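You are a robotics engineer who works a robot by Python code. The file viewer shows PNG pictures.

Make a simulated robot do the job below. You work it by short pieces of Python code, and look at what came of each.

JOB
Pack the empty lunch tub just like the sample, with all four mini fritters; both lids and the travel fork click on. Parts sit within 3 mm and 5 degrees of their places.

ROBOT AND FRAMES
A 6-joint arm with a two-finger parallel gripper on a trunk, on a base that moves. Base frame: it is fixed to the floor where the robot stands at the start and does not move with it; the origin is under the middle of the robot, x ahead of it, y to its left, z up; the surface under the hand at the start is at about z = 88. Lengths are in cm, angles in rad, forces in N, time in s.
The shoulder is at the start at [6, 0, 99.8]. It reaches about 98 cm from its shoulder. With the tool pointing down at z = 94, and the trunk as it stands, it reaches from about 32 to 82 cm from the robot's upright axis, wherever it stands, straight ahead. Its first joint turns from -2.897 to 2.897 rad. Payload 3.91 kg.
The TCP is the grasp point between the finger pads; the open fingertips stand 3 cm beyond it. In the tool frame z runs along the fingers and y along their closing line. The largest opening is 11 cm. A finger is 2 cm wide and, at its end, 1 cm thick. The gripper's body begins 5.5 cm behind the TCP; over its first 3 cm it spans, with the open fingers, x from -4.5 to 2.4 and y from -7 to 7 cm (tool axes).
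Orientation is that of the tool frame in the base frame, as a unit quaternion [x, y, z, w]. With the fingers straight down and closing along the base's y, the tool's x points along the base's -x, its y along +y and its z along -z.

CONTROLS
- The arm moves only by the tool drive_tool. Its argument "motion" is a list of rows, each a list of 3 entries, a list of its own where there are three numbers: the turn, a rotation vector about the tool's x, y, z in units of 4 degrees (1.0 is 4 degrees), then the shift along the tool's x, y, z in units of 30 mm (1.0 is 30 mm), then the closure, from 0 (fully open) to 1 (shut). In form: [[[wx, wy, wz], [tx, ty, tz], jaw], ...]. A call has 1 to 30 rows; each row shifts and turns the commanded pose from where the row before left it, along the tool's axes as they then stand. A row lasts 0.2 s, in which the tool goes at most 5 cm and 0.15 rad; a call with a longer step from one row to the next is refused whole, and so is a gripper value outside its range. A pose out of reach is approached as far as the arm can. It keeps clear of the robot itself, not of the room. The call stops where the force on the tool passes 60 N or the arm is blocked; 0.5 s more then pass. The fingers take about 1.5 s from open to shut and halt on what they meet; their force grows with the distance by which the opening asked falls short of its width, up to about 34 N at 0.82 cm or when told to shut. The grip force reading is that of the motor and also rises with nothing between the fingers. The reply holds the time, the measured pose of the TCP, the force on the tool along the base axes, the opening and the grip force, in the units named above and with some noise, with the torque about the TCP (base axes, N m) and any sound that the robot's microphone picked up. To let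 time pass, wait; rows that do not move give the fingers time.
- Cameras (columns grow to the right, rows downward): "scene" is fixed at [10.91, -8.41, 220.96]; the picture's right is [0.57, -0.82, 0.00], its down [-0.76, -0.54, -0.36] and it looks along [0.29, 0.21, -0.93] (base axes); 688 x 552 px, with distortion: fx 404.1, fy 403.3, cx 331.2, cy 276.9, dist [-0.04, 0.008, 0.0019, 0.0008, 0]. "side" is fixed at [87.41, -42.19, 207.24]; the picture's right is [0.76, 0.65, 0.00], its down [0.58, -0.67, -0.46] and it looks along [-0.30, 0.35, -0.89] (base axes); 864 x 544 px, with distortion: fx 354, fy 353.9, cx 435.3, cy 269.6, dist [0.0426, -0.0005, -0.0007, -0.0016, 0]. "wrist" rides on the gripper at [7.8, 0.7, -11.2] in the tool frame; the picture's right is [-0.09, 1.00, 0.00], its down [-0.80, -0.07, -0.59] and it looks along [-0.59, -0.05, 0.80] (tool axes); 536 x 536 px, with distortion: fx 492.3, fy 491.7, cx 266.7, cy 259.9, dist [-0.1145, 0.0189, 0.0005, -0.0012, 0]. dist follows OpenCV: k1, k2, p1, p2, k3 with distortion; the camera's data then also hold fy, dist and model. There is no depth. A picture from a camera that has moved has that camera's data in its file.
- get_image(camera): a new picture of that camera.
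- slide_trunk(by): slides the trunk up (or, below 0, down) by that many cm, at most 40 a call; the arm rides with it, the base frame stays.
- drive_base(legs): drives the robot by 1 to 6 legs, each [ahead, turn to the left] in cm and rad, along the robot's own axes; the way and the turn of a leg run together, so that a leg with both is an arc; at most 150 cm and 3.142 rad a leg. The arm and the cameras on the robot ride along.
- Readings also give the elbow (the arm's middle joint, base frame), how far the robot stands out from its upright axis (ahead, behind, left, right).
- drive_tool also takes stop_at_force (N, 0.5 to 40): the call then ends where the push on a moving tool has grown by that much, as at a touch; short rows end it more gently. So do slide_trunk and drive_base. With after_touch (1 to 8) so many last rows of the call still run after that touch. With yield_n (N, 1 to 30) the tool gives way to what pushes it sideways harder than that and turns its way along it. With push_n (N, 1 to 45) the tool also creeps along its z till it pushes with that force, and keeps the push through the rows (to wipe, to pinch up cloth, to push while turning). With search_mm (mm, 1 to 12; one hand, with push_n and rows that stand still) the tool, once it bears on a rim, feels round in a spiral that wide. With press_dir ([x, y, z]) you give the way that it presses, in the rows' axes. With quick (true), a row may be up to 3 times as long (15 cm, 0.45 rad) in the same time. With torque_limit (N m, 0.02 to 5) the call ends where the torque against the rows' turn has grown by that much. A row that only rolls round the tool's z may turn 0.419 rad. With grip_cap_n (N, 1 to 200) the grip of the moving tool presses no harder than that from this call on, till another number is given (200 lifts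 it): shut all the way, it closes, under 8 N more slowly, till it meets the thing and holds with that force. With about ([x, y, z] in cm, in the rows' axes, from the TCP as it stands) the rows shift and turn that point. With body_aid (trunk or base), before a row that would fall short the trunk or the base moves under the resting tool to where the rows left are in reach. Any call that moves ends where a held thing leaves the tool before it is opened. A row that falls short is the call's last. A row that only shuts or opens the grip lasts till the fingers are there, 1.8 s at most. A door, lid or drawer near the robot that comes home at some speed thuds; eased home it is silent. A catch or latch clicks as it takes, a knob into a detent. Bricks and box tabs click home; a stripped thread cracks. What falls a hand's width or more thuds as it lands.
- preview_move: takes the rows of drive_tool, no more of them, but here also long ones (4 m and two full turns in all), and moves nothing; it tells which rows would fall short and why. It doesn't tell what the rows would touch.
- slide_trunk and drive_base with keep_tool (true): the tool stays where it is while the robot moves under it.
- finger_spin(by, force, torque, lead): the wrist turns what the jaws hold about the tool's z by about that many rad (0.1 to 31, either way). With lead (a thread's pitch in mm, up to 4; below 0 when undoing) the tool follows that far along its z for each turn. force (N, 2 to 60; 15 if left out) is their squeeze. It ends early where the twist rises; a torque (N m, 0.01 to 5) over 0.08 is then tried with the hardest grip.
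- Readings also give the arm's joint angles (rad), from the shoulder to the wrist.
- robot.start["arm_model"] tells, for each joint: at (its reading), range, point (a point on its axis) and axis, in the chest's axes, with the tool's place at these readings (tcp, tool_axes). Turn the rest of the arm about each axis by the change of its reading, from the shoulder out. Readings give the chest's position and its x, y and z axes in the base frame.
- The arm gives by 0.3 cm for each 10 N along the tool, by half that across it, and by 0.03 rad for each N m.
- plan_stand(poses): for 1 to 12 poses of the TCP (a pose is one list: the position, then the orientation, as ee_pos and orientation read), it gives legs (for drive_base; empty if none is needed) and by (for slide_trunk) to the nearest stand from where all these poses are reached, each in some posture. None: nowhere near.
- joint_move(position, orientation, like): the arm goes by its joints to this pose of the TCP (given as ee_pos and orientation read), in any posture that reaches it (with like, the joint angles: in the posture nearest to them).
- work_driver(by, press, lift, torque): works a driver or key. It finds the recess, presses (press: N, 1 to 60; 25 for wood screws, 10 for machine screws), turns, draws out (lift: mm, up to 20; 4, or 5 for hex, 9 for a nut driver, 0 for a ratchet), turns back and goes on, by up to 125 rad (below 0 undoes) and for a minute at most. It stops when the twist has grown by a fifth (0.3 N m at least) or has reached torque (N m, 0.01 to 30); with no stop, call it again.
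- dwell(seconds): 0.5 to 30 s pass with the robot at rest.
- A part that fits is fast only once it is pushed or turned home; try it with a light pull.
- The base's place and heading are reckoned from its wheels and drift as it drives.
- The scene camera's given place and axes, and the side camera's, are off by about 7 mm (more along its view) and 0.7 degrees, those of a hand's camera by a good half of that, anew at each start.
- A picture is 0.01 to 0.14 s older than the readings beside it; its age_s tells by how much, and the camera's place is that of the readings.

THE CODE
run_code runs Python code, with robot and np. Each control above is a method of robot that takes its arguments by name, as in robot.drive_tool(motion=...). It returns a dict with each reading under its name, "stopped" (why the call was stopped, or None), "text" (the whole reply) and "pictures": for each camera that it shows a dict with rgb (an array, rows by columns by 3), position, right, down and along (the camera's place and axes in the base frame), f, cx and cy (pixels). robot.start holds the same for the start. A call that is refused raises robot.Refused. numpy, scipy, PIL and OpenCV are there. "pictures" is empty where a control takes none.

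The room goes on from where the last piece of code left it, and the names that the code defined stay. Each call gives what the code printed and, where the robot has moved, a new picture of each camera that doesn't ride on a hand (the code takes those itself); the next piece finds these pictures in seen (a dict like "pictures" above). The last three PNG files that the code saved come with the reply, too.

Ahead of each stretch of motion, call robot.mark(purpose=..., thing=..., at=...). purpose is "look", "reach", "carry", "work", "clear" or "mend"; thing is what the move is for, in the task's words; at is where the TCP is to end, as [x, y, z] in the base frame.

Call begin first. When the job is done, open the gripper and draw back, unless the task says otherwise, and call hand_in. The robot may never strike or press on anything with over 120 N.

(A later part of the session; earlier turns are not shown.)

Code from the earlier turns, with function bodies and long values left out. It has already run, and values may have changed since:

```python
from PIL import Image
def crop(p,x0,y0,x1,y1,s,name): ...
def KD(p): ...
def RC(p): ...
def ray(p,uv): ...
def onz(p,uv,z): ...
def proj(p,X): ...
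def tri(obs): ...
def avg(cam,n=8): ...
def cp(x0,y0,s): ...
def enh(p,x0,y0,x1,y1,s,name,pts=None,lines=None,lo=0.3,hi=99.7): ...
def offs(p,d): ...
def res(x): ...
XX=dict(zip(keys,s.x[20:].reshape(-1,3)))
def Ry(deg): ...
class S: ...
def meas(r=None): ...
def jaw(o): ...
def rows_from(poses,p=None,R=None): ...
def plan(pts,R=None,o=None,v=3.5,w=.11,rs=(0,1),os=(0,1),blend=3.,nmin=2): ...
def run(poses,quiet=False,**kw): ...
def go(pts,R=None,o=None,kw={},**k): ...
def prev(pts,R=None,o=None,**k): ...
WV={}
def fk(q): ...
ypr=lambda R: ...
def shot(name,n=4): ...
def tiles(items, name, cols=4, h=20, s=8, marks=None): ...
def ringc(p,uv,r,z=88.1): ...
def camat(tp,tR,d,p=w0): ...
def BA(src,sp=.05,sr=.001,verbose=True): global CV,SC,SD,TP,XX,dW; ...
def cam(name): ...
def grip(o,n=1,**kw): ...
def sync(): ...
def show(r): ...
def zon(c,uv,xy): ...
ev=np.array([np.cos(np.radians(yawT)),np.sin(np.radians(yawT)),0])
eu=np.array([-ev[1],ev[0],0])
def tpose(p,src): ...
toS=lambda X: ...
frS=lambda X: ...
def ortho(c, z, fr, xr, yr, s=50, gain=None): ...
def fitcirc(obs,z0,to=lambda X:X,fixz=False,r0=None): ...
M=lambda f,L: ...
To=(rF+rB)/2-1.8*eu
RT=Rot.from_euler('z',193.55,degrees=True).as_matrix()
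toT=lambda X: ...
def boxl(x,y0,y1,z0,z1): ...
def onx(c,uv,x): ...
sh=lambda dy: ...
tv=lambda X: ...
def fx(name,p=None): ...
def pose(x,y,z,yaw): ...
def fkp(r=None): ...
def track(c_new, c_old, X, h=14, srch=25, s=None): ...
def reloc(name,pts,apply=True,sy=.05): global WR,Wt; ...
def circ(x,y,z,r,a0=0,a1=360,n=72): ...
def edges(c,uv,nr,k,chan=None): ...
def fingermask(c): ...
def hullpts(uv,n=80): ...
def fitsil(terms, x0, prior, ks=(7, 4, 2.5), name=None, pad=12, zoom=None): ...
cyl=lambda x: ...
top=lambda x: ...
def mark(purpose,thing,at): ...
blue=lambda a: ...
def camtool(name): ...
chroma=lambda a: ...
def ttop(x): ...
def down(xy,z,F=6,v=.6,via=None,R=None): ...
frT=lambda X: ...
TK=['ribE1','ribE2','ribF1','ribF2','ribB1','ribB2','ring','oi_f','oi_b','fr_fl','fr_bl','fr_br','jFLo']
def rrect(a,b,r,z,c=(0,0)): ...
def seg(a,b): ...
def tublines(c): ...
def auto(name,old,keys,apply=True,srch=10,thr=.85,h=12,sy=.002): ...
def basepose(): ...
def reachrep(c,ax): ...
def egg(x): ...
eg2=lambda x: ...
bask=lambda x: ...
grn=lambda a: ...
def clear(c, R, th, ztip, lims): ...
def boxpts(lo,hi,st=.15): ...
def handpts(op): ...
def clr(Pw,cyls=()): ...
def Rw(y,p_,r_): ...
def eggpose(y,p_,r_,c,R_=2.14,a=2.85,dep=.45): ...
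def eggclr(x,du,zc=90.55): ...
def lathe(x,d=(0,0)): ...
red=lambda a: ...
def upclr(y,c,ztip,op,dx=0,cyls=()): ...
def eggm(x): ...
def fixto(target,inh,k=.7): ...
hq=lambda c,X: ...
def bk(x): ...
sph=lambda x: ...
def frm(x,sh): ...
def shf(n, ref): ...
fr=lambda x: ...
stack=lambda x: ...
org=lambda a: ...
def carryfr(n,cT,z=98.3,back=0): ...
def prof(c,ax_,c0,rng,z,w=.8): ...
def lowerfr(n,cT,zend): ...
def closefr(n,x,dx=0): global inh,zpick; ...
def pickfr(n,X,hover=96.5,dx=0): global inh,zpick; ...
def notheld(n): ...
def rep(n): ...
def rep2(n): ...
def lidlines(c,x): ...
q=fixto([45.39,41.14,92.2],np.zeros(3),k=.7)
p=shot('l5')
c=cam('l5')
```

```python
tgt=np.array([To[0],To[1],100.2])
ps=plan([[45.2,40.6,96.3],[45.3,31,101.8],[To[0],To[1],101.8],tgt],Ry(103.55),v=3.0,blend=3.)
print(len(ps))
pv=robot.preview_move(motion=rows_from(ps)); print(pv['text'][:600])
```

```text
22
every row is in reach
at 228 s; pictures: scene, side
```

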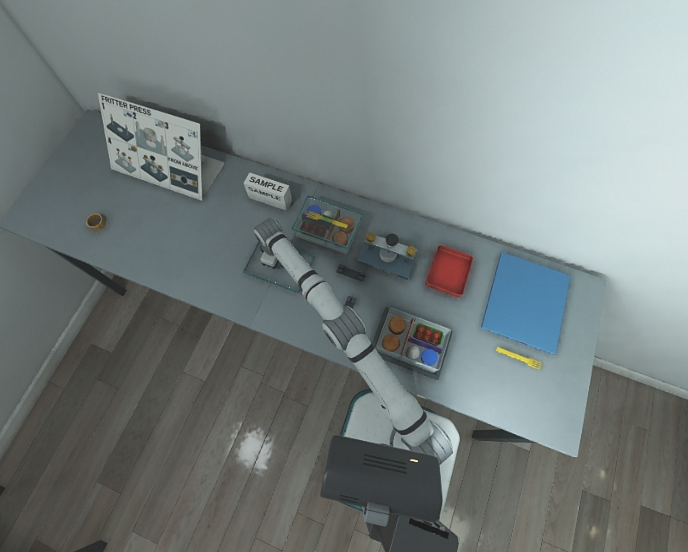

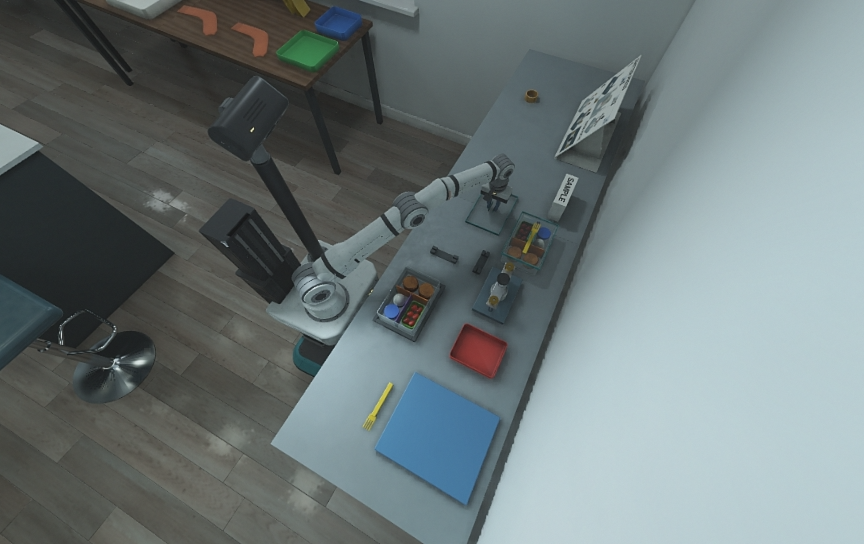

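```python
mark('carry','tub lid',[To[0],To[1],98.0])
r=run(ps)
p=shot('l6'); c=cam('l6')
enh(p,0,0,536,536,2,'a.png',lines=tublines(c))
enh(p,0,0,536,536,2,'b.png')
print(TK, list(CV.keys()))
```

```text
t 232.6 fk [ 48.39 -11.95 100.3 ] ypr [103.64   0.11   0.27] meas [48.85, -10.28, 100.25] F [-0.1, -0.2, 0.2] T [0.01, 0.01, 0.0] open 2.19 gf 33.9 stop None | err [ 0.09 -0.23  0.1 ]
l6 mount [  7.824   0.876 -11.26 ] cam ypr [105.068   0.092   0.073]
['ribE1', 'ribE2', 'ribF1', 'ribF2', 'ribB1', 'ribB2', 'ring', 'oi_f', 'oi_b', 'fr_fl', 'fr_bl', 'fr_br', 'jFLo'] ['sc', 'sd', 'w0', 'w1', 'w2', 'w3', 'w4', 'w5', 'w6', 'w7', 'w8', 'w9', 'w10', 's1', 's2', 'b0', 'w13', 'c7', 'c8', 'c9', 'c10', 'b1', 'b2', 'e6', 'e7', 'e8', 'e9', 'k4', 'k5', 'k6', 'f1d', 'f1g', 'f2d', 'f2j', 'f3e', 'f3g', 'f3h', 'f3i', 'f3j']
at 233 s; pictures: scene, side, a.png, b.png
```

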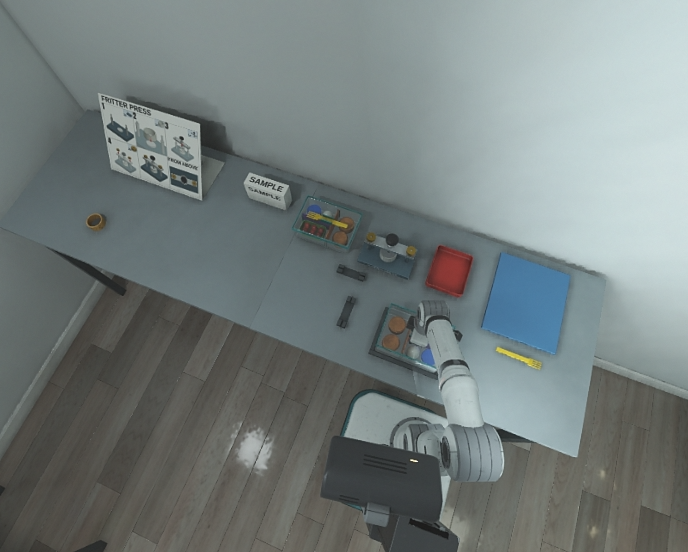

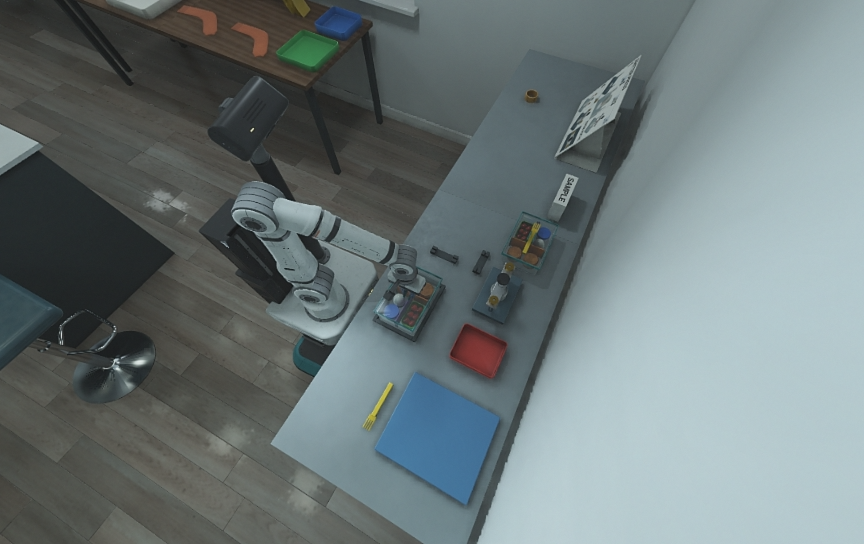

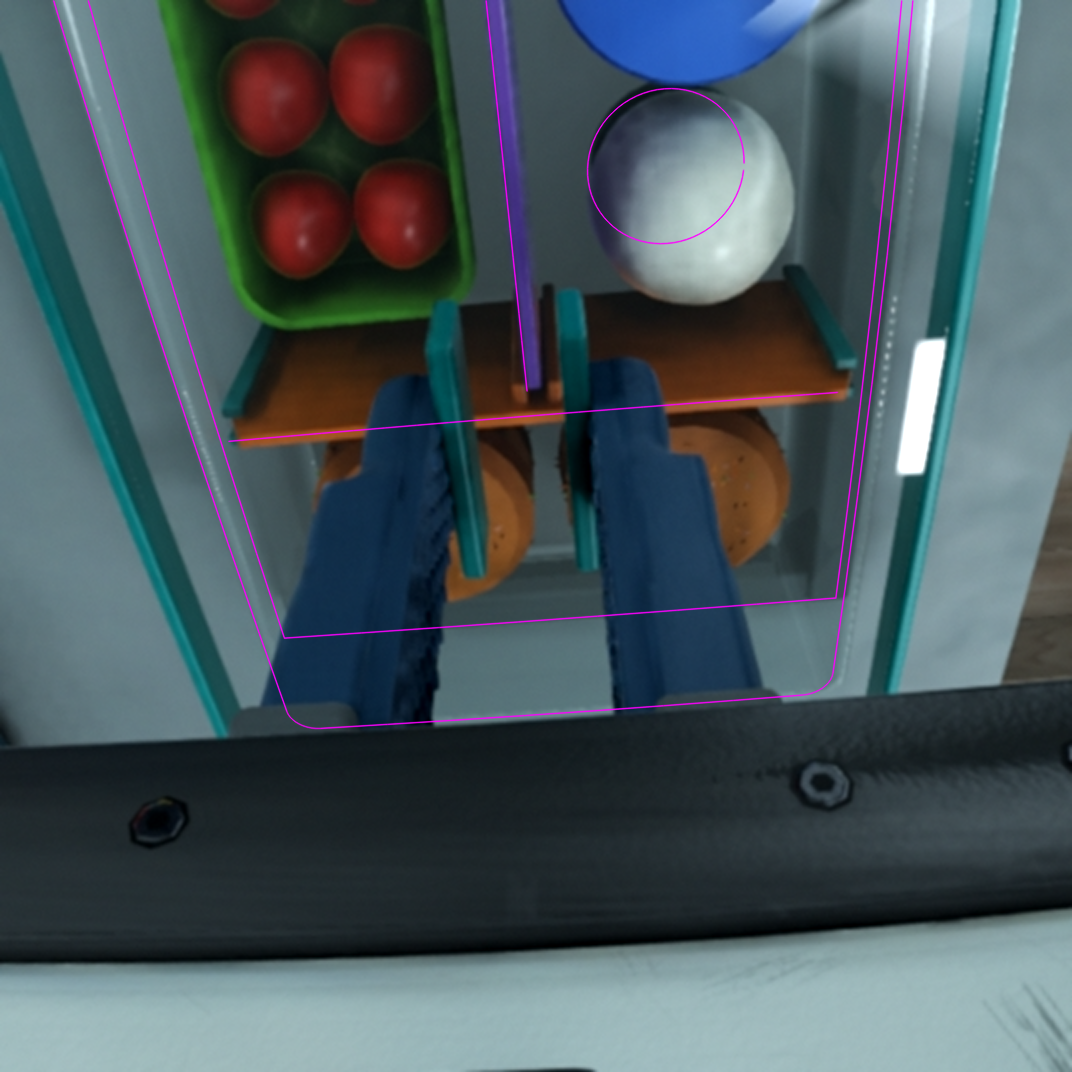

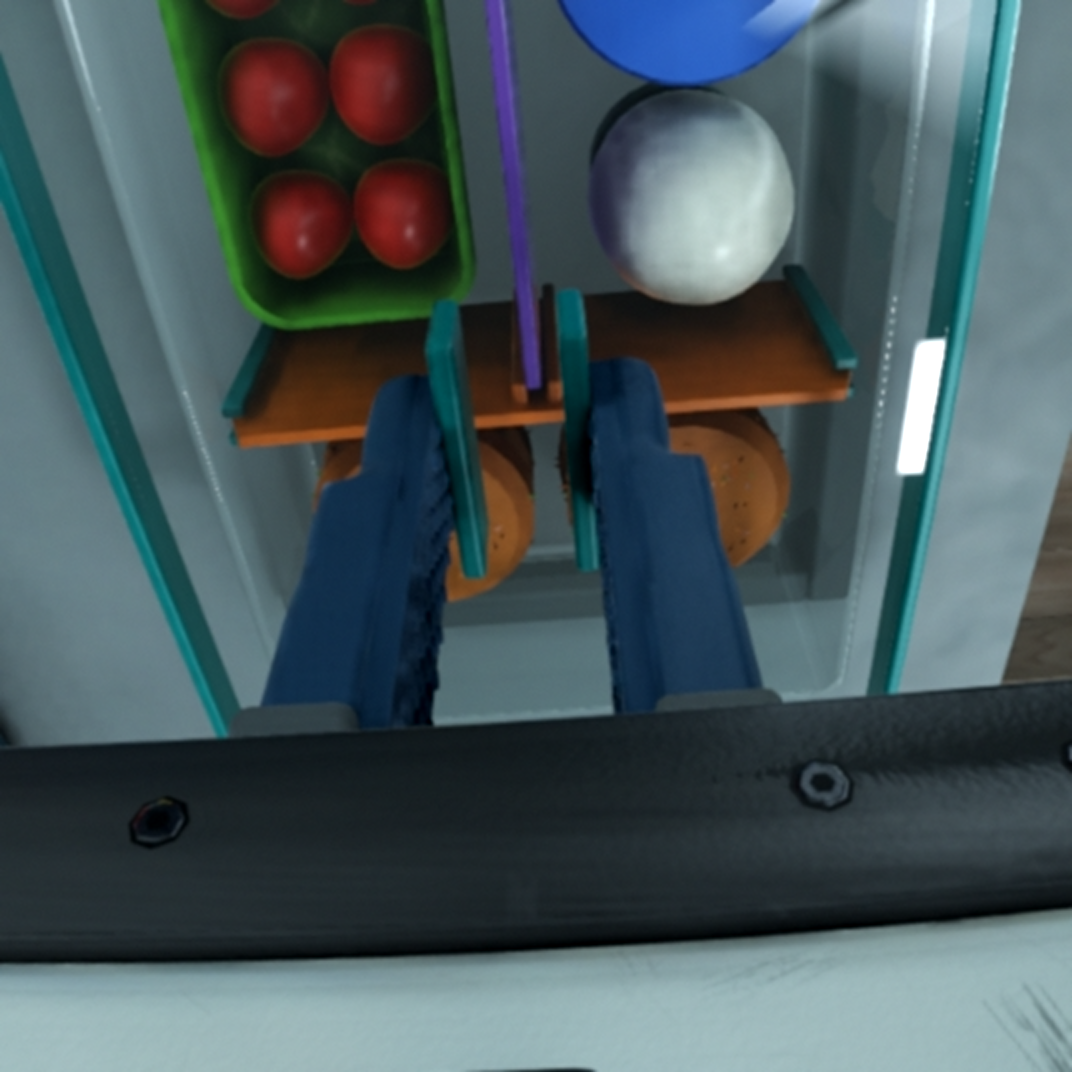

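```python
c4=cam('l4'); c6=cam('l6')
def xfer(X,ca,cb): return ((np.array(X)-ca['position'])@RC(ca))@RC(cb).T+cb['position']
L6=xfer([45.37,41.14,88.95],c4,c6); print('lid centre',L6,toT(L6)); print('tcp',toT(fkp()[0]))
for s in (1,-1):
    print('lid ends',toT(xfer(np.array([45.37,41.14,88.95])+s*10.6*eu,c4,c6)),'sides',toT(xfer(np.array([45.37,41.14,88.95])+s*7.3*ev,c4,c6)))
zl=L6[2]
for rng in [(-6,-4),(-3,-1),(1,3),(3,5)]:
    print(rng,'lid+x top',prof(c6,0,7.2,rng,zl),'lid-x top',prof(c6,0,-7.2,rng,zl))
    print(rng,'tub+x',prof(c6,0,6.9,rng,94.3,.45),'tub-x',prof(c6,0,-6.9,rng,94.3,.45))
for rng in [(-6,-4.5),(3,5.5)]:
    print('orange',rng,prof(c6,1,-1.78,rng,93.76,.5))
print('purple',prof(c6,0,0,(0,2),93.76,.5),prof(c6,0,0,(3,5),93.76,.5))
print('rib ends',prof(c6,1,-2.17,(.85,1.05),zl+1.62,.5),prof(c6,1,-2.17,(-1.0,-.8),zl+1.62,.5),prof(c6,1,2.17,(.85,1.05),zl+1.62,.5),prof(c6,1,2.17,(.85,1.05),zl,.5))
print('far rim',prof(c6,1,-10.1,(-2,1),94.3,.5))
ks=['ribF1','ribF2','ribB1','ribB2','oi_f','oi_b','pi_o']
for k in ks: print(k,toT(XX[k]),proj(c6,XX[k]))
a=enh(WV['l6'],95,180,155,240,10,None,pts=[proj(c6,XX[k]) for k in ks]); b=enh(WV['l6'],390,155,450,215,10,None,pts=[proj(c6,XX[k]) for k in ks])
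Image.fromarray(np.hstack([a,b])).save('a.png')
enh(WV['l6'],100,270,460,380,4,'b.png');
```

```text
lid centre [ 48.374 -11.984  97.012] [-0.01   0.28  97.012]
tcp [ -0.029   0.246 100.303]
lid ends [ -0.006 -10.32   96.988] sides [-7.31   0.277 97.001]
lid ends [-0.014 10.88  97.035] sides [ 7.29   0.283 97.023]
(-6, -4) lid+x top [(6.62, -16.7), (7.1, 13.6), (7.31, 5.2)] lid-x top [(-7.3, -6.5), (-7.15, 3.5), (-7.05, -8.1), (-6.53, 11.0)]
(-6, -4) tub+x [(6.9, 6.0), (7.11, -1.9), (7.2, 1.7)] tub-x [(-6.86, -0.9), (-6.75, 2.0), (-6.64, 1.0), (-6.54, -3.1)]
(-3, -1) lid+x top [(6.47, 9.2), (6.63, -9.4), (6.98, -17.4), (7.11, 15.3), (7.25, -6.4), (7.32, 6.2)] lid-x top [(-7.31, -7.6), (-7.15, 4.3), (-7.06, -9.3), (-6.53, 11.5)]
(-3, -1) tub+x [(6.9, 7.1), (7.0, 5.1), (7.1, -4.7)] tub-x [(-6.79, 3.6), (-6.68, 5.8), (-6.58, -5.0)]
(1, 3) lid+x top [(6.63, -13.3), (6.99, -4.0), (7.11, 12.6), (7.26, -4.1), (7.32, 3.2)] lid-x top [(-7.96, 3.6), (-7.3, -6.0), (-7.15, 2.7), (-7.06, -7.1), (-6.54, 10.5)]
(1, 3) tub+x [(6.92, 6.0), (7.13, -2.5)] tub-x [(-6.8, 5.7), (-6.55, -1.8)]
(3, 5) lid+x top [(6.64, -10.3), (7.0, -11.7), (7.07, 13.6), (7.27, 15.1), (7.34, -18.2)] lid-x top [(-7.96, 3.9), (-7.92, 3.9), (-7.88, 3.8), (-7.81, 3.7), (-7.79, 3.7), (-7.76, 3.7), (-7.73, 3.6), (-7.68, 3.5), (-7.61, 3.4), (-7.55, 3.3), (-7.53, 3.3), (-7.48, 3.3), (-7.37, 3.3), (-7.31, -3.3), (-7.24, 2.9), (-7.16, 4.4), (-7.05, -4.9), (-6.54, 10.3)]
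(3, 5) tub+x [(6.92, 5.8), (7.05, 7.6), (7.15, -10.2)] tub-x [(-6.8, 6.5), (-6.56, -2.0)]
orange (-6, -4.5) [(-1.97, 3.1), (-1.69, -4.9)]
orange (3, 5.5) [(-1.97, 11.2), (-1.72, -8.0)]
purple [(0.01, 4.9), (0.28, -4.1), (0.38, -4.0)] [(0.02, 4.1), (0.21, 2.6), (0.28, -5.9)]
rib ends [(-2.33, -1.5), (-1.94, 2.3)] [(-2.23, 2.0), (-1.91, -1.6)] [(2.13, 0.9), (2.27, 3.3), (2.35, 0.7), (2.4, 0.8)] [(2.31, 0.0)]
far rim [(-10.3, 10.1)]
ribF1 [ 6.439 -1.435 93.155] [418.593 181.008]
ribF2 [ 6.418 -2.137 93.121] [416.424 195.456]
ribB1 [-6.431 -1.465 93.137] [112.399 206.387]
ribB2 [-6.427 -2.163 93.137] [116.767 220.265]
oi_f [ 6.333 -1.783 93.753] [419.124 195.644]
oi_b [-6.26  -1.75  93.763] [114.558 219.551]
pi_o [-0.011 -1.294 93.76 ] [262.978 197.135]
at 233 s; pictures: a.png, b.png
```

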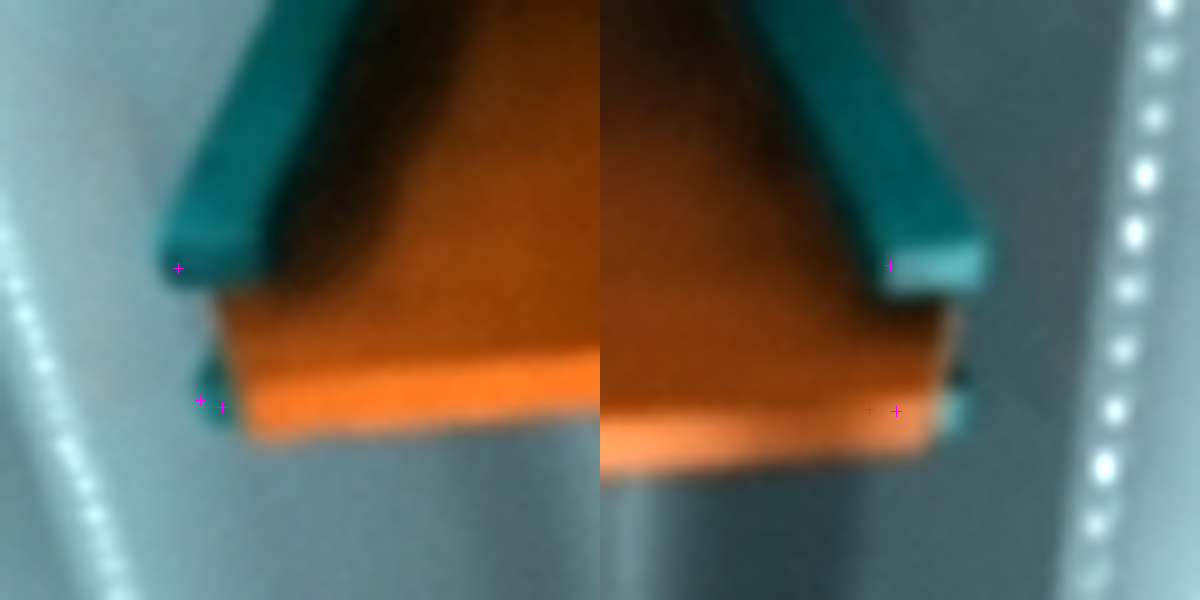

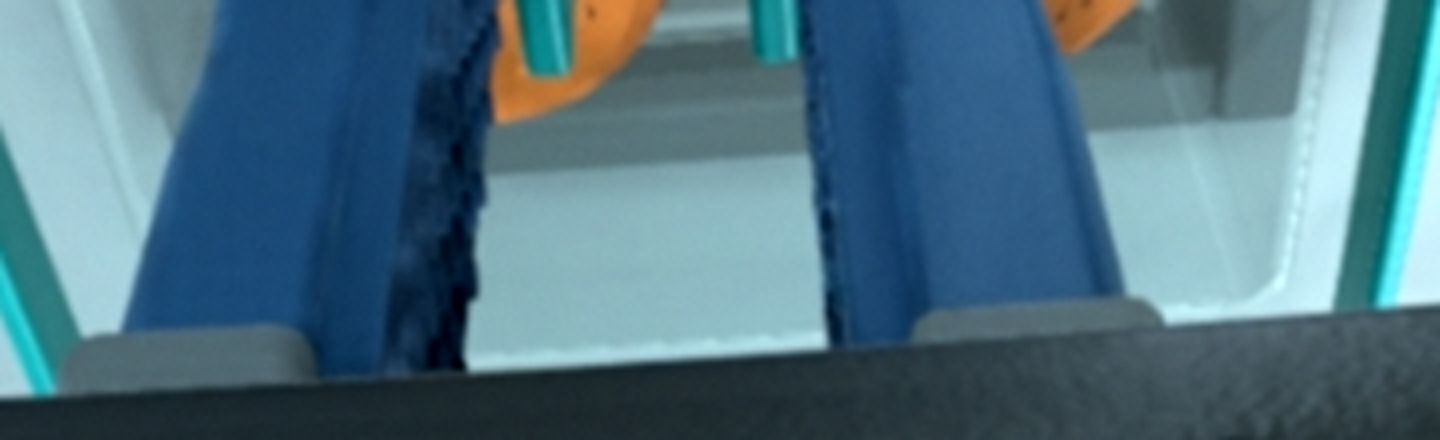

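```python
d=RT@np.array([.165,-.27,0]); q=S.p+d; q[2]=99.0
r=go([q],v=.6)
p=shot('l7'); c7=cam('l7')
def lidtub(c):
    L=xfer([45.37,41.14,88.95],c4,c); zl=L[2]; print('lid centre',toT(L),'tcp',toT(fkp()[0]))
    for rng in [(-6,-4),(1,3)]:
        print(rng,'lid+x top',prof(c,0,7.2,rng,zl,.3),'lid-x top',prof(c,0,-7.2,rng,zl,.3))
        print(rng,'tub+x',prof(c,0,6.9,rng,94.3,.4),'tub-x',prof(c,0,-6.7,rng,94.3,.4))
    for rng in [(-6,-4.5),(3.5,5.5)]: print('orange',rng,prof(c,1,-1.78,rng,93.76,.5))
    print('purple',prof(c,0,0,(0,2),93.76,.5),prof(c,0,0,(3,5),93.76,.5))
    print('rib ends',prof(c,1,-2.17,(.95,1.15),zl+1.62,.5),prof(c,1,-2.17,(-.9,-.7),zl+1.62,.5),prof(c,1,2.17,(.95,1.15),zl+1.62,.5),prof(c,1,2.17,(.95,1.15),zl,.5))
    print('tub ribs',prof(c,1,-1.45,(6.45,6.7),93.14,.4),prof(c,1,-1.45,(-6.4,-6.15),93.14,.4),prof(c,0,6.5,(-1.5,-1.4),93.14,.5),prof(c,0,-6.3,(-1.5,-1.4),93.14,.5))
lidtub(c7)
enh(p,0,0,536,536,2,'b.png');
```

```text
t 233.6 fk [ 48.26 -11.52  99.24] ypr [103.51  -0.04   0.11] meas [48.76, -9.99, 99.34] F [-0.4, -1.2, -0.6] T [0.01, 0.0, 0.0] open 2.19 gf 34.1 stop None | err [ 0.18 -0.03  0.24]
l7 mount [  7.672   0.823 -10.9  ] cam ypr [105.116   0.07    0.247]
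lid centre [ 0.005 -0.169 95.951] tcp [-0.005 -0.194 99.242]
(-6, -4) lid+x top [(7.1, 14.3), (7.31, 5.2)] lid-x top [(-7.32, -7.1), (-7.16, 3.7), (-7.06, -8.6)]
(-6, -4) tub+x [(6.79, 4.2)] tub-x [(-6.97, -0.9), (-6.84, 1.9), (-6.65, -3.1)]
(1, 3) lid+x top [(7.0, -2.5), (7.12, 12.1), (7.27, -3.6), (7.33, 2.4)] lid-x top [(-7.29, -7.0), (-7.05, -6.6), (-6.98, 1.5)]
(1, 3) tub+x [(6.8, 4.1), (6.88, 3.1), (7.0, 1.8), (7.1, -3.0), (7.18, 1.1)] tub-x [(-6.9, 5.3), (-6.65, -1.8)]
orange (-6, -4.5) [(-2.07, 3.1), (-1.8, -6.4)]
orange (3.5, 5.5) [(-2.09, 10.6), (-1.84, -9.0)]
purple [(-0.07, 1.9), (0.23, 1.4), (0.33, -3.5), (0.44, -1.1)] [(-0.03, 4.3), (0.16, 3.3), (0.23, -6.6), (0.38, 1.4)]
rib ends [(-2.64, 3.5), (-2.54, -4.2), (-2.38, 1.5)] [(-2.34, -2.8)] [(1.84, 3.0), (2.57, -0.2)] [(1.86, -0.1)]
tub ribs [(-1.69, 3.9), (-1.51, -2.8)] [(-1.69, 0.4), (-1.53, 1.3), (-1.46, 1.3)] [(6.23, 0.1), (6.52, 1.4), (6.59, 1.7), (6.78, 1.0), (6.94, 0.1)] [(-6.61, -8.9), (-6.16, -4.0)]
at 234 s; pictures: scene, side, b.png
```

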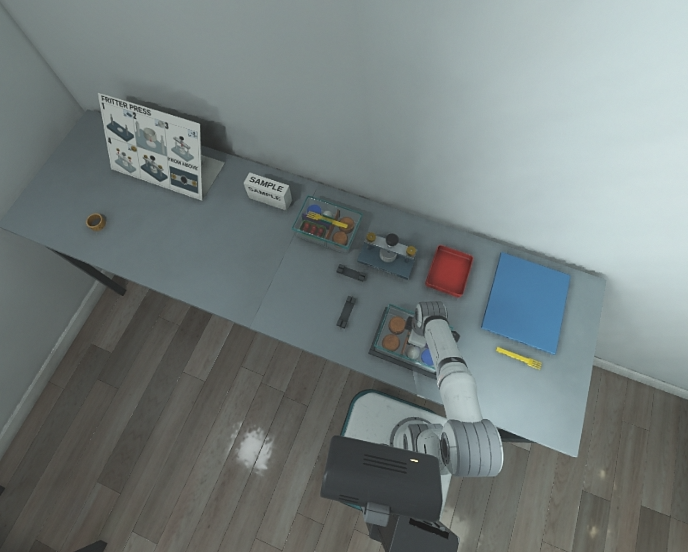

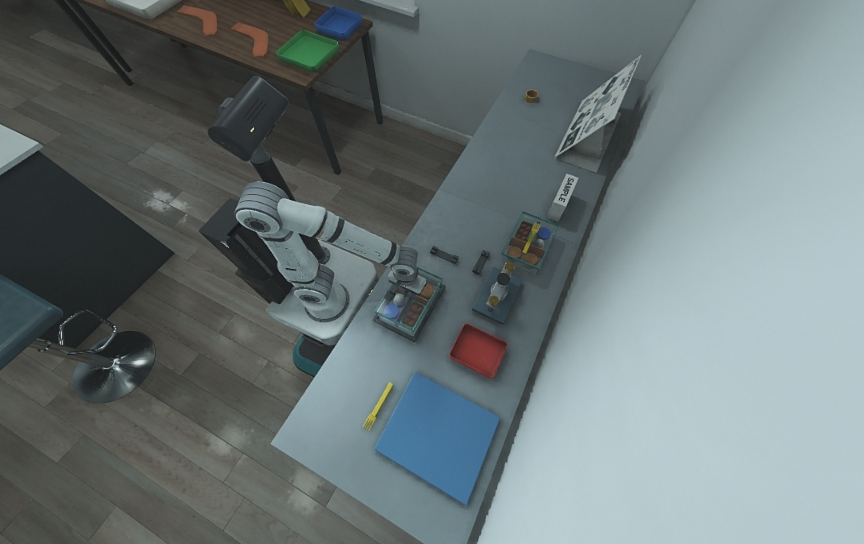

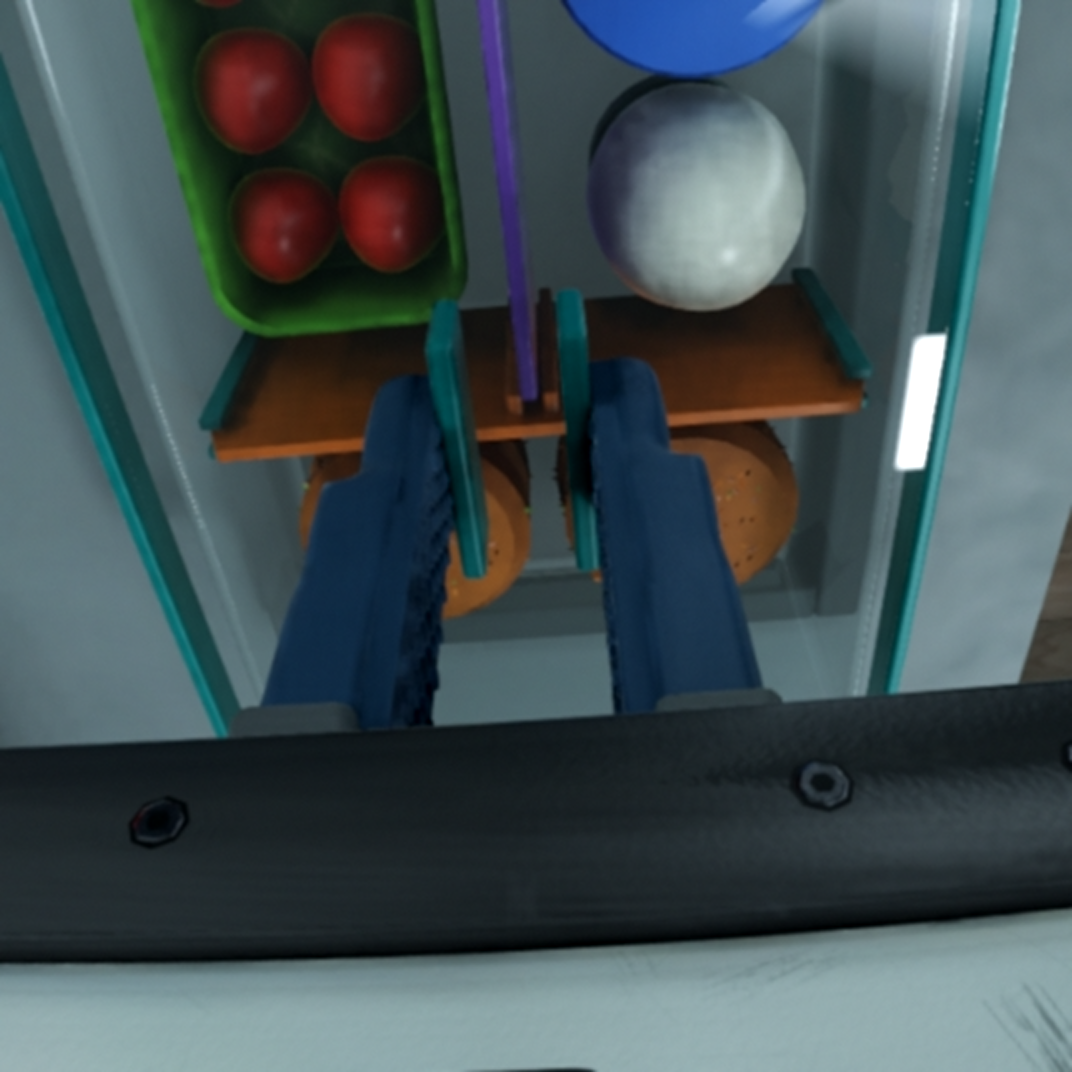

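```python
mark('work','tub lid',[To[0],To[1],97.9])
q=S.p+RT@np.array([.06,.03,0])
r=down(q[:2],97.0,F=22,v=.25)
print(r['text'])
p=shot('l8'); c8=cam('l8'); lidtub(c8)
enh(p,0,0,536,536,2,'b.png');
```

```text
t 235.8 fk [ 48.13 -11.52  98.47] ypr [103.65   0.19  -0.12] meas [48.67, -9.98, 98.39] F [0.0, -0.1, 2.9] T [0.18, 0.03, 0.0] open 2.19 gf 33.3 stop stopped in row 9: the force on the tool changed by as much as was asked; the commanded pose now lies on the row's line, as far along as the tool got | err [0.1  0.01 1.47]
    stopped in row 9 the force on the tool changed by as much as was asked; the commanded pose now lies on the row's line, as far along as the tool got
clock: 235.8
ee_pos: [48.67, -9.98, 98.39]
orientation: [0.794, -0.608, 0.001, 0.001]
ft_force: [0.0, -0.1, 2.9]
torque: [0.18, 0.03, 0.0]
opening: 2.19
grasp_force: 33.3
joint angles: [-0.36, -0.068, 0.0, 2.34, -0.005, 0.869, -1.175]
elbow: [24.13, -28.82, 139.85]
joints allow a turn about the tool's z of: [4.189, -1.745]
trunk travel left (down, up): [-42.4, 18.6]
robot x, y, heading: [17.94, -30.72, 0.296]
stands out: [41.4, 26.0, 26.3, 26.3]
chest position: [17.66, -31.03, 99.91]
chest axes: [[0.9564, 0.2921, 0.0], [-0.2921, 0.9564, 0.0], [0.0, 0.0, 1.0]]
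stopped in row 9: the force on the tool changed by as much as was asked; the commanded pose now lies on the row's line, as far along as the tool got
l8 mount [  7.76    0.766 -11.198] cam ypr [105.127   0.217  -0.014]
lid centre [ 0.119 -0.188 95.178] tcp [ 0.122 -0.226 98.469]
(-6, -4) lid+x top [(7.16, 12.7), (7.38, 4.9)] lid-x top [(-7.09, -6.3), (-6.93, 2.8)]
(-6, -4) tub+x [(6.76, 3.5), (6.86, 3.5), (7.08, -9.7)] tub-x [(-6.78, 6.5), (-6.61, -3.1)]
(1, 3) lid+x top [(7.14, -20.5), (7.28, 12.6), (7.42, -5.2)] lid-x top [(-7.25, -7.0), (-7.08, 2.0), (-7.0, -5.9)]
(1, 3) tub+x [(6.76, 7.7), (6.88, 3.4), (7.08, -2.7), (7.16, -7.5)] tub-x [(-6.91, 8.9)]
orange (-6, -4.5) [(-2.09, 2.2), (-1.82, -6.6)]
orange (3.5, 5.5) [(-2.09, 11.1), (-1.85, -8.9)]
purple [(-0.05, -0.9), (0.24, 3.0), (0.38, -2.9)] [(-0.06, 0.4), (0.17, 2.9), (0.23, -4.0), (0.44, 2.8)]
rib ends [(-2.38, 2.0)] [(-2.35, -4.4)] [(1.73, 4.0), (1.83, -1.6), (2.52, 3.6)] [(1.81, 3.4)]
tub ribs [(-1.67, 1.8), (-1.45, 1.6), (-1.23, 0.6), (-1.09, 0.8)] [(-1.71, -0.3), (-1.46, 1.2), (-1.11, 2.4)] [(6.17, 1.0), (6.25, -0.2), (6.33, 2.7), (6.46, 0.9), (6.56, 1.0), (6.79, 2.2), (6.9, 0.9), (6.97, 0.9)] [(-6.57, -8.8), (-6.1, -3.6)]
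at 236 s; pictures: scene, side, b.png
```

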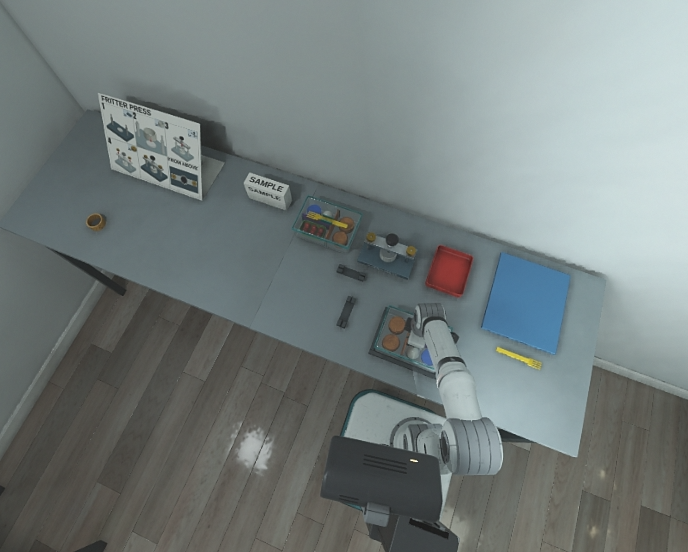

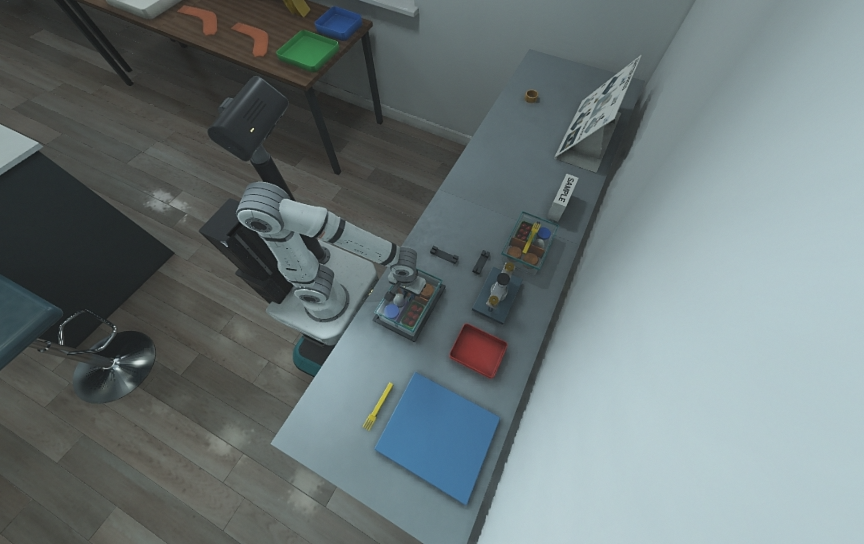

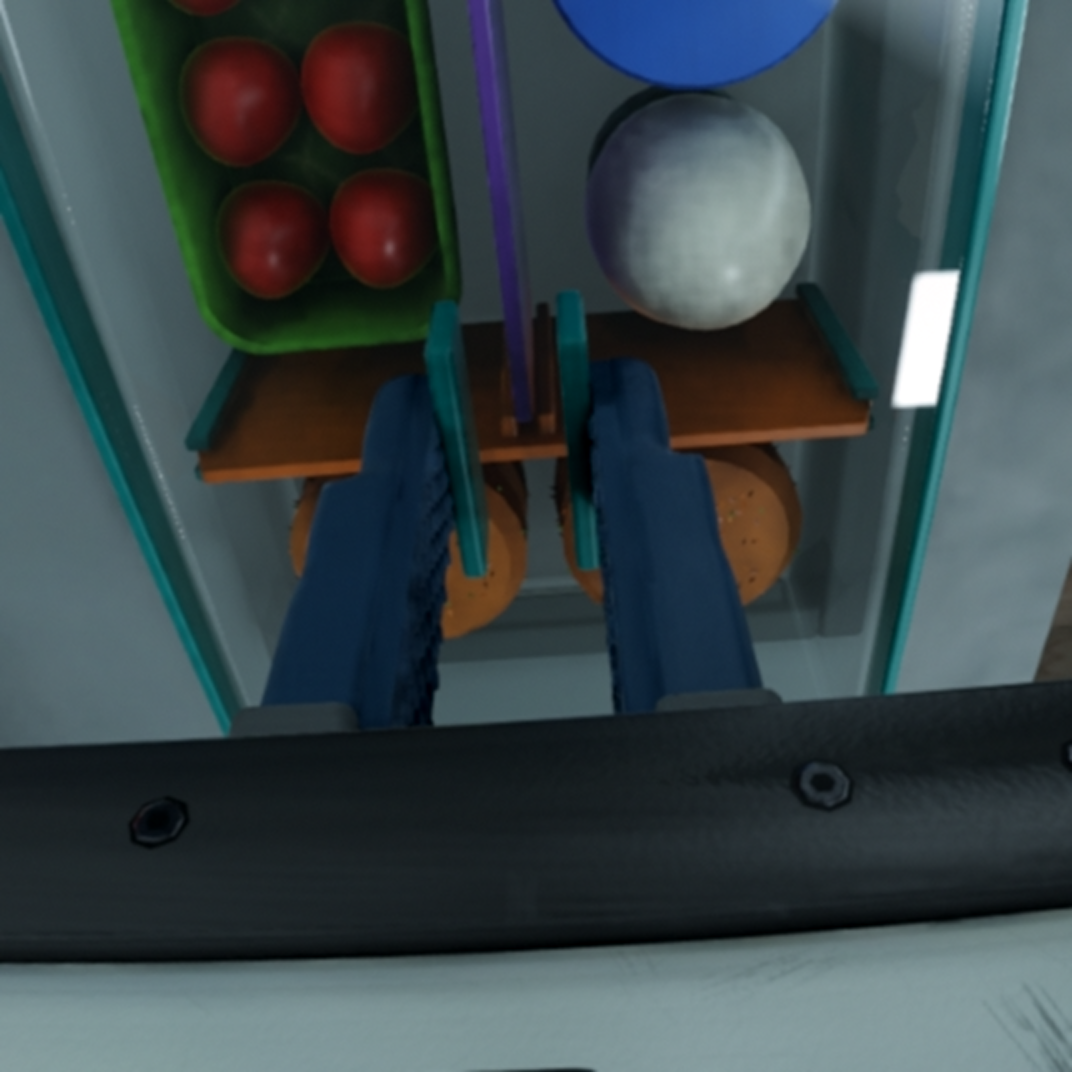

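```python
for nm,c in (('l7',c7),('l8',c8)):
    zl=xfer([45.37,41.14,88.95],c4,c)[2]
    for y in (-7,-5,-3,-1,1,3):
        print(nm,y,prof(c,0,7.3,(y-.7,y+.7),zl,.3),prof(c,0,-7.2,(y-.7,y+.7),zl,.3))
sd=fx('side'); sc=fx('scene')
L8=xfer([45.37,41.14,88.95],c4,c8)
o=[]
for c in (sd,sc):
    u=proj(c,L8).round().astype(int)
    o.append(enh(c,u[0]-50,u[1]-50,u[0]+50,u[1]+50,8,None))
Image.fromarray(np.hstack(o)).save('a.png')
```

```text
l7 -7 [(7.09, 12.1), (7.3, 4.8)] [(-7.33, -6.7), (-7.17, 3.2), (-7.07, -7.2)]
l7 -5 [(7.1, 14.3), (7.31, 5.4)] [(-7.32, -7.0), (-7.16, 3.7), (-7.07, -8.8)]
l7 -3 [(7.11, 16.3), (7.25, -5.8), (7.32, 5.6)] [(-7.31, -7.4), (-7.15, 4.1), (-7.06, -9.4)]
l7 -1 [(7.13, 15.0)] [(-7.3, -4.4), (-7.15, 4.2), (-7.06, -10.4)]
l7 1 [(7.13, 14.7), (7.27, -6.8), (7.33, 4.6)] [(-7.3, -5.1), (-7.14, 3.1), (-7.05, -9.0)]
l7 3 [(7.09, 12.1), (7.28, 4.9), (7.34, -6.1)] [(-7.29, -8.0), (-7.04, -5.0), (-6.98, 1.5)]
l8 -7 [(7.02, -4.3), (7.13, 11.4), (7.34, 4.6)] [(-7.04, -6.7)]
l8 -5 [(7.17, 13.0), (7.38, 5.1)] [(-7.08, -6.6), (-6.93, 2.9)]
l8 -3 [(7.21, 14.7), (7.34, -4.4), (7.41, 4.5)] [(-7.13, -5.7), (-6.97, 3.5)]
l8 -1 [(7.11, -16.5), (7.24, 15.7), (7.37, -6.8), (7.44, 6.0)] [(-7.18, -4.7), (-7.02, 3.7), (-6.93, -9.3)]
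l8 1 [(7.13, -51.5), (7.27, 13.4)] [(-7.22, -5.7), (-7.06, 2.9), (-6.98, -8.3)]
l8 3 [(7.17, -2.5), (7.25, 11.7), (7.51, -6.3)] [(-7.48, 6.8), (-7.45, 6.7), (-7.42, 6.8), (-7.38, 3.3), (-7.27, -8.3), (-7.02, -4.8)]
at 236 s; pictures: a.png
```

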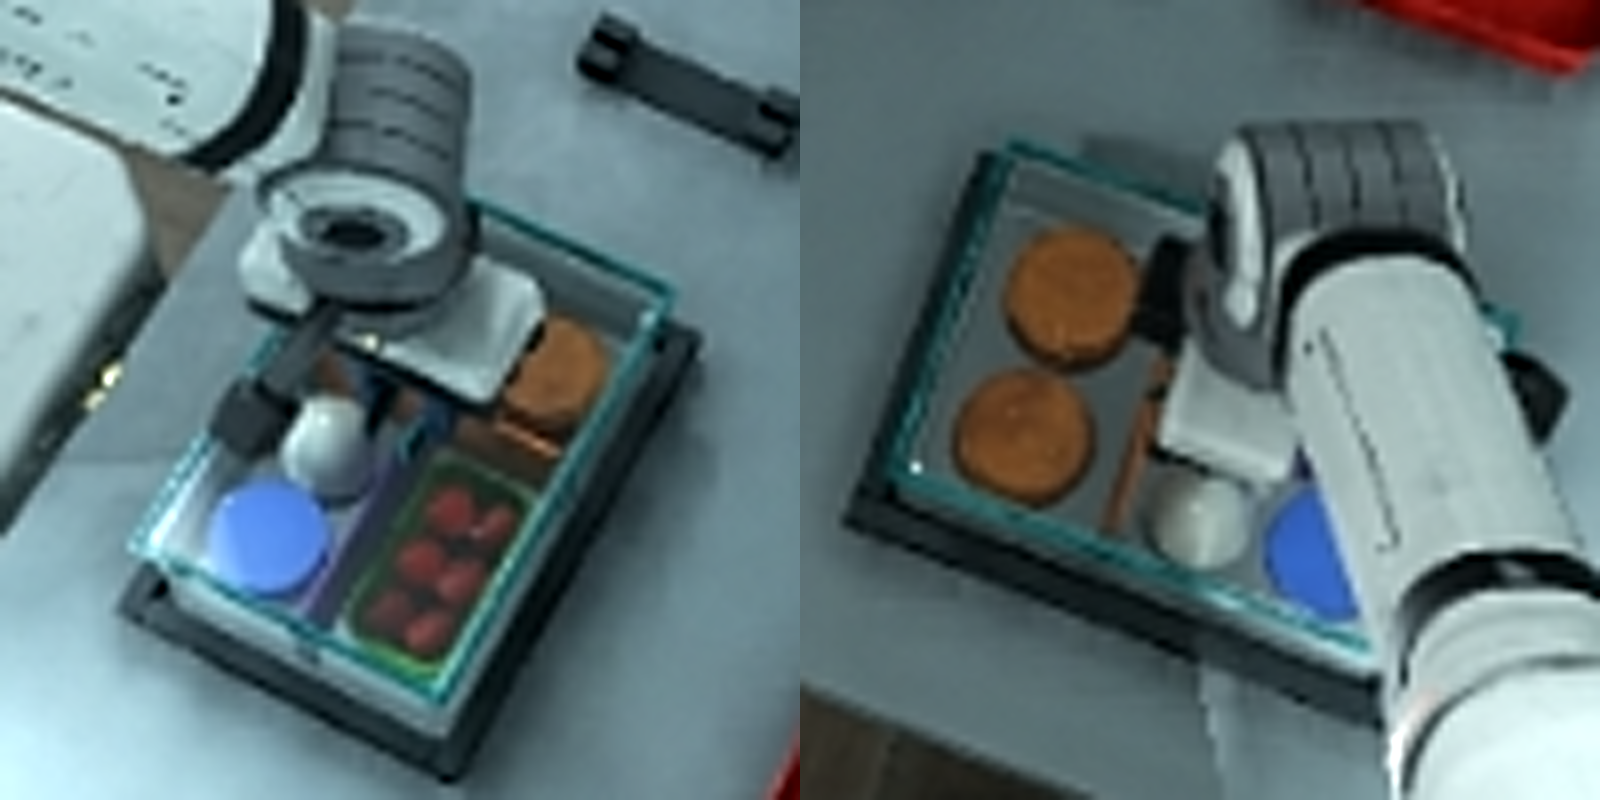

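```python
mark('mend','tub lid',[To[0],To[1],98.0])
print(S.p)
q=S.p+RT@np.array([-.06,.22,0])
r=down(q[:2],97.0,F=22,v=.2,via=[q[0],q[1],S.p[2]+.03])
print(r['text'])
p=shot('l9'); c9=cam('l9'); lidtub(c9)
zl=xfer([45.37,41.14,88.95],c4,c9)[2]
for y in (-7,-5,-3,-1,1,3): print(y,prof(c9,0,7.3,(y-.7,y+.7),zl,.3),prof(c9,0,-7.2,(y-.7,y+.7),zl,.3))
enh(p,0,0,536,536,2,'b.png');
```

```text
[ 48.024 -11.534  98.419]
t 238.2 fk [ 48.21 -11.78  98.  ] ypr [103.54  -0.95  -0.01] meas [48.67, -10.28, 97.97] F [-4.1, -0.7, 0.5] T [0.31, 0.04, -0.03] open 2.19 gf 34.1 stop stopped in row 9: the force on the tool changed by as much as was asked; the commanded pose now lies on the row's line, as far along as the tool got | err [ 0.08 -0.05  1.  ]
    heard snap
    stopped in row 9 the force on the tool changed by as much as was asked; the commanded pose now lies on the row's line, as far along as the tool got
clock: 238.2
ee_pos: [48.67, -10.28, 97.97]
orientation: [0.794, -0.607, -0.007, -0.004]
ft_force: [-4.1, -0.7, 0.5]
torque: [0.31, 0.04, -0.03]
opening: 2.19
grasp_force: 34.1
joint angles: [-0.337, -0.065, 0.0, 2.351, 0.021, 0.85, -1.213]
elbow: [24.24, -28.36, 140.14]
joints allow a turn about the tool's z of: [4.189, -1.745]
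trunk travel left (down, up): [-42.4, 18.6]
robot x, y, heading: [17.94, -30.72, 0.296]
stands out: [41.4, 26.0, 26.3, 26.3]
chest position: [17.61, -30.98, 99.85]
chest axes: [[0.9564, 0.2921, 0.0005], [-0.2921, 0.9564, -0.0001], [-0.0005, 0.0, 1.0]]
heard: snap
stopped in row 9: the force on the tool changed by as much as was asked; the commanded pose now lies on the row's line, as far along as the tool got
l9 mount [  7.83    0.792 -11.285] cam ypr [105.062  -0.925   0.056]
lid centre [ 0.102  0.015 94.706] tcp [ 0.099  0.043 97.996]
(-6, -4) lid+x top [(7.22, 13.8), (7.44, 4.8)] lid-x top [(-7.22, -6.4), (-7.06, 3.3), (-6.96, -8.7)]
(-6, -4) tub+x [(6.65, 3.8), (6.81, 3.3), (6.91, -5.7), (7.06, -6.3)] tub-x [(-6.89, 5.3), (-6.66, 3.5)]
(1, 3) lid+x top [(7.1, -5.8), (7.23, 12.3), (7.38, -5.2), (7.44, 2.1)] lid-x top [(-7.21, -6.1), (-7.06, 2.4), (-6.97, -8.1)]
(1, 3) tub+x [(6.68, 4.2), (6.84, 3.2), (6.91, -2.2), (6.95, 1.6), (7.08, -6.2)] tub-x [(-6.88, 9.4), (-6.66, 2.9)]
orange (-6, -4.5) [(-2.06, 3.7), (-1.78, -8.3)]
orange (3.5, 5.5) [(-2.09, 11.1), (-1.83, -9.8)]
purple [(-0.06, -1.7), (0.22, 3.7), (0.36, -3.1)] [(-0.07, -0.2), (0.17, 2.1), (0.23, -2.5), (0.42, 3.2)]
rib ends [(-2.19, -1.4)] [(-2.18, -3.7)] [(1.83, 0.9), (2.02, 3.4), (2.11, -0.5)] [(2.03, 3.7)]
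tub ribs [(-1.7, 3.4), (-1.52, -3.0)] [(-1.69, 1.1), (-1.11, 2.6)] [(6.02, -1.5), (6.21, 0.3), (6.28, 2.9), (6.74, 3.3), (6.92, 1.0)] [(-6.58, -10.6), (-6.13, -4.0)]
-7 [(7.1, -2.9), (7.22, 11.6), (7.43, 4.8)] [(-7.21, -6.4), (-7.06, 2.5), (-6.96, -6.7)]
-5 [(7.23, 13.7), (7.43, 4.9)] [(-7.22, -6.5), (-7.06, 3.4), (-6.96, -8.8)]
-3 [(7.23, 15.7), (7.37, -5.4), (7.44, 4.6)] [(-7.21, -6.1), (-7.06, 4.0), (-6.96, -9.8)]
-1 [(7.1, -42.8), (7.24, 15.1)] [(-7.21, -4.0), (-7.06, 3.7), (-6.97, -10.6)]
1 [(7.1, -31.7), (7.24, 14.0)] [(-7.22, -4.5), (-7.06, 3.2), (-6.97, -10.2)]
3 [(7.11, -2.6), (7.19, 11.7), (7.44, -5.2)] [(-7.48, 6.3), (-7.45, 6.2), (-7.21, -7.4), (-6.97, -6.0)]
at 238 s; pictures: scene, side, b.png
```

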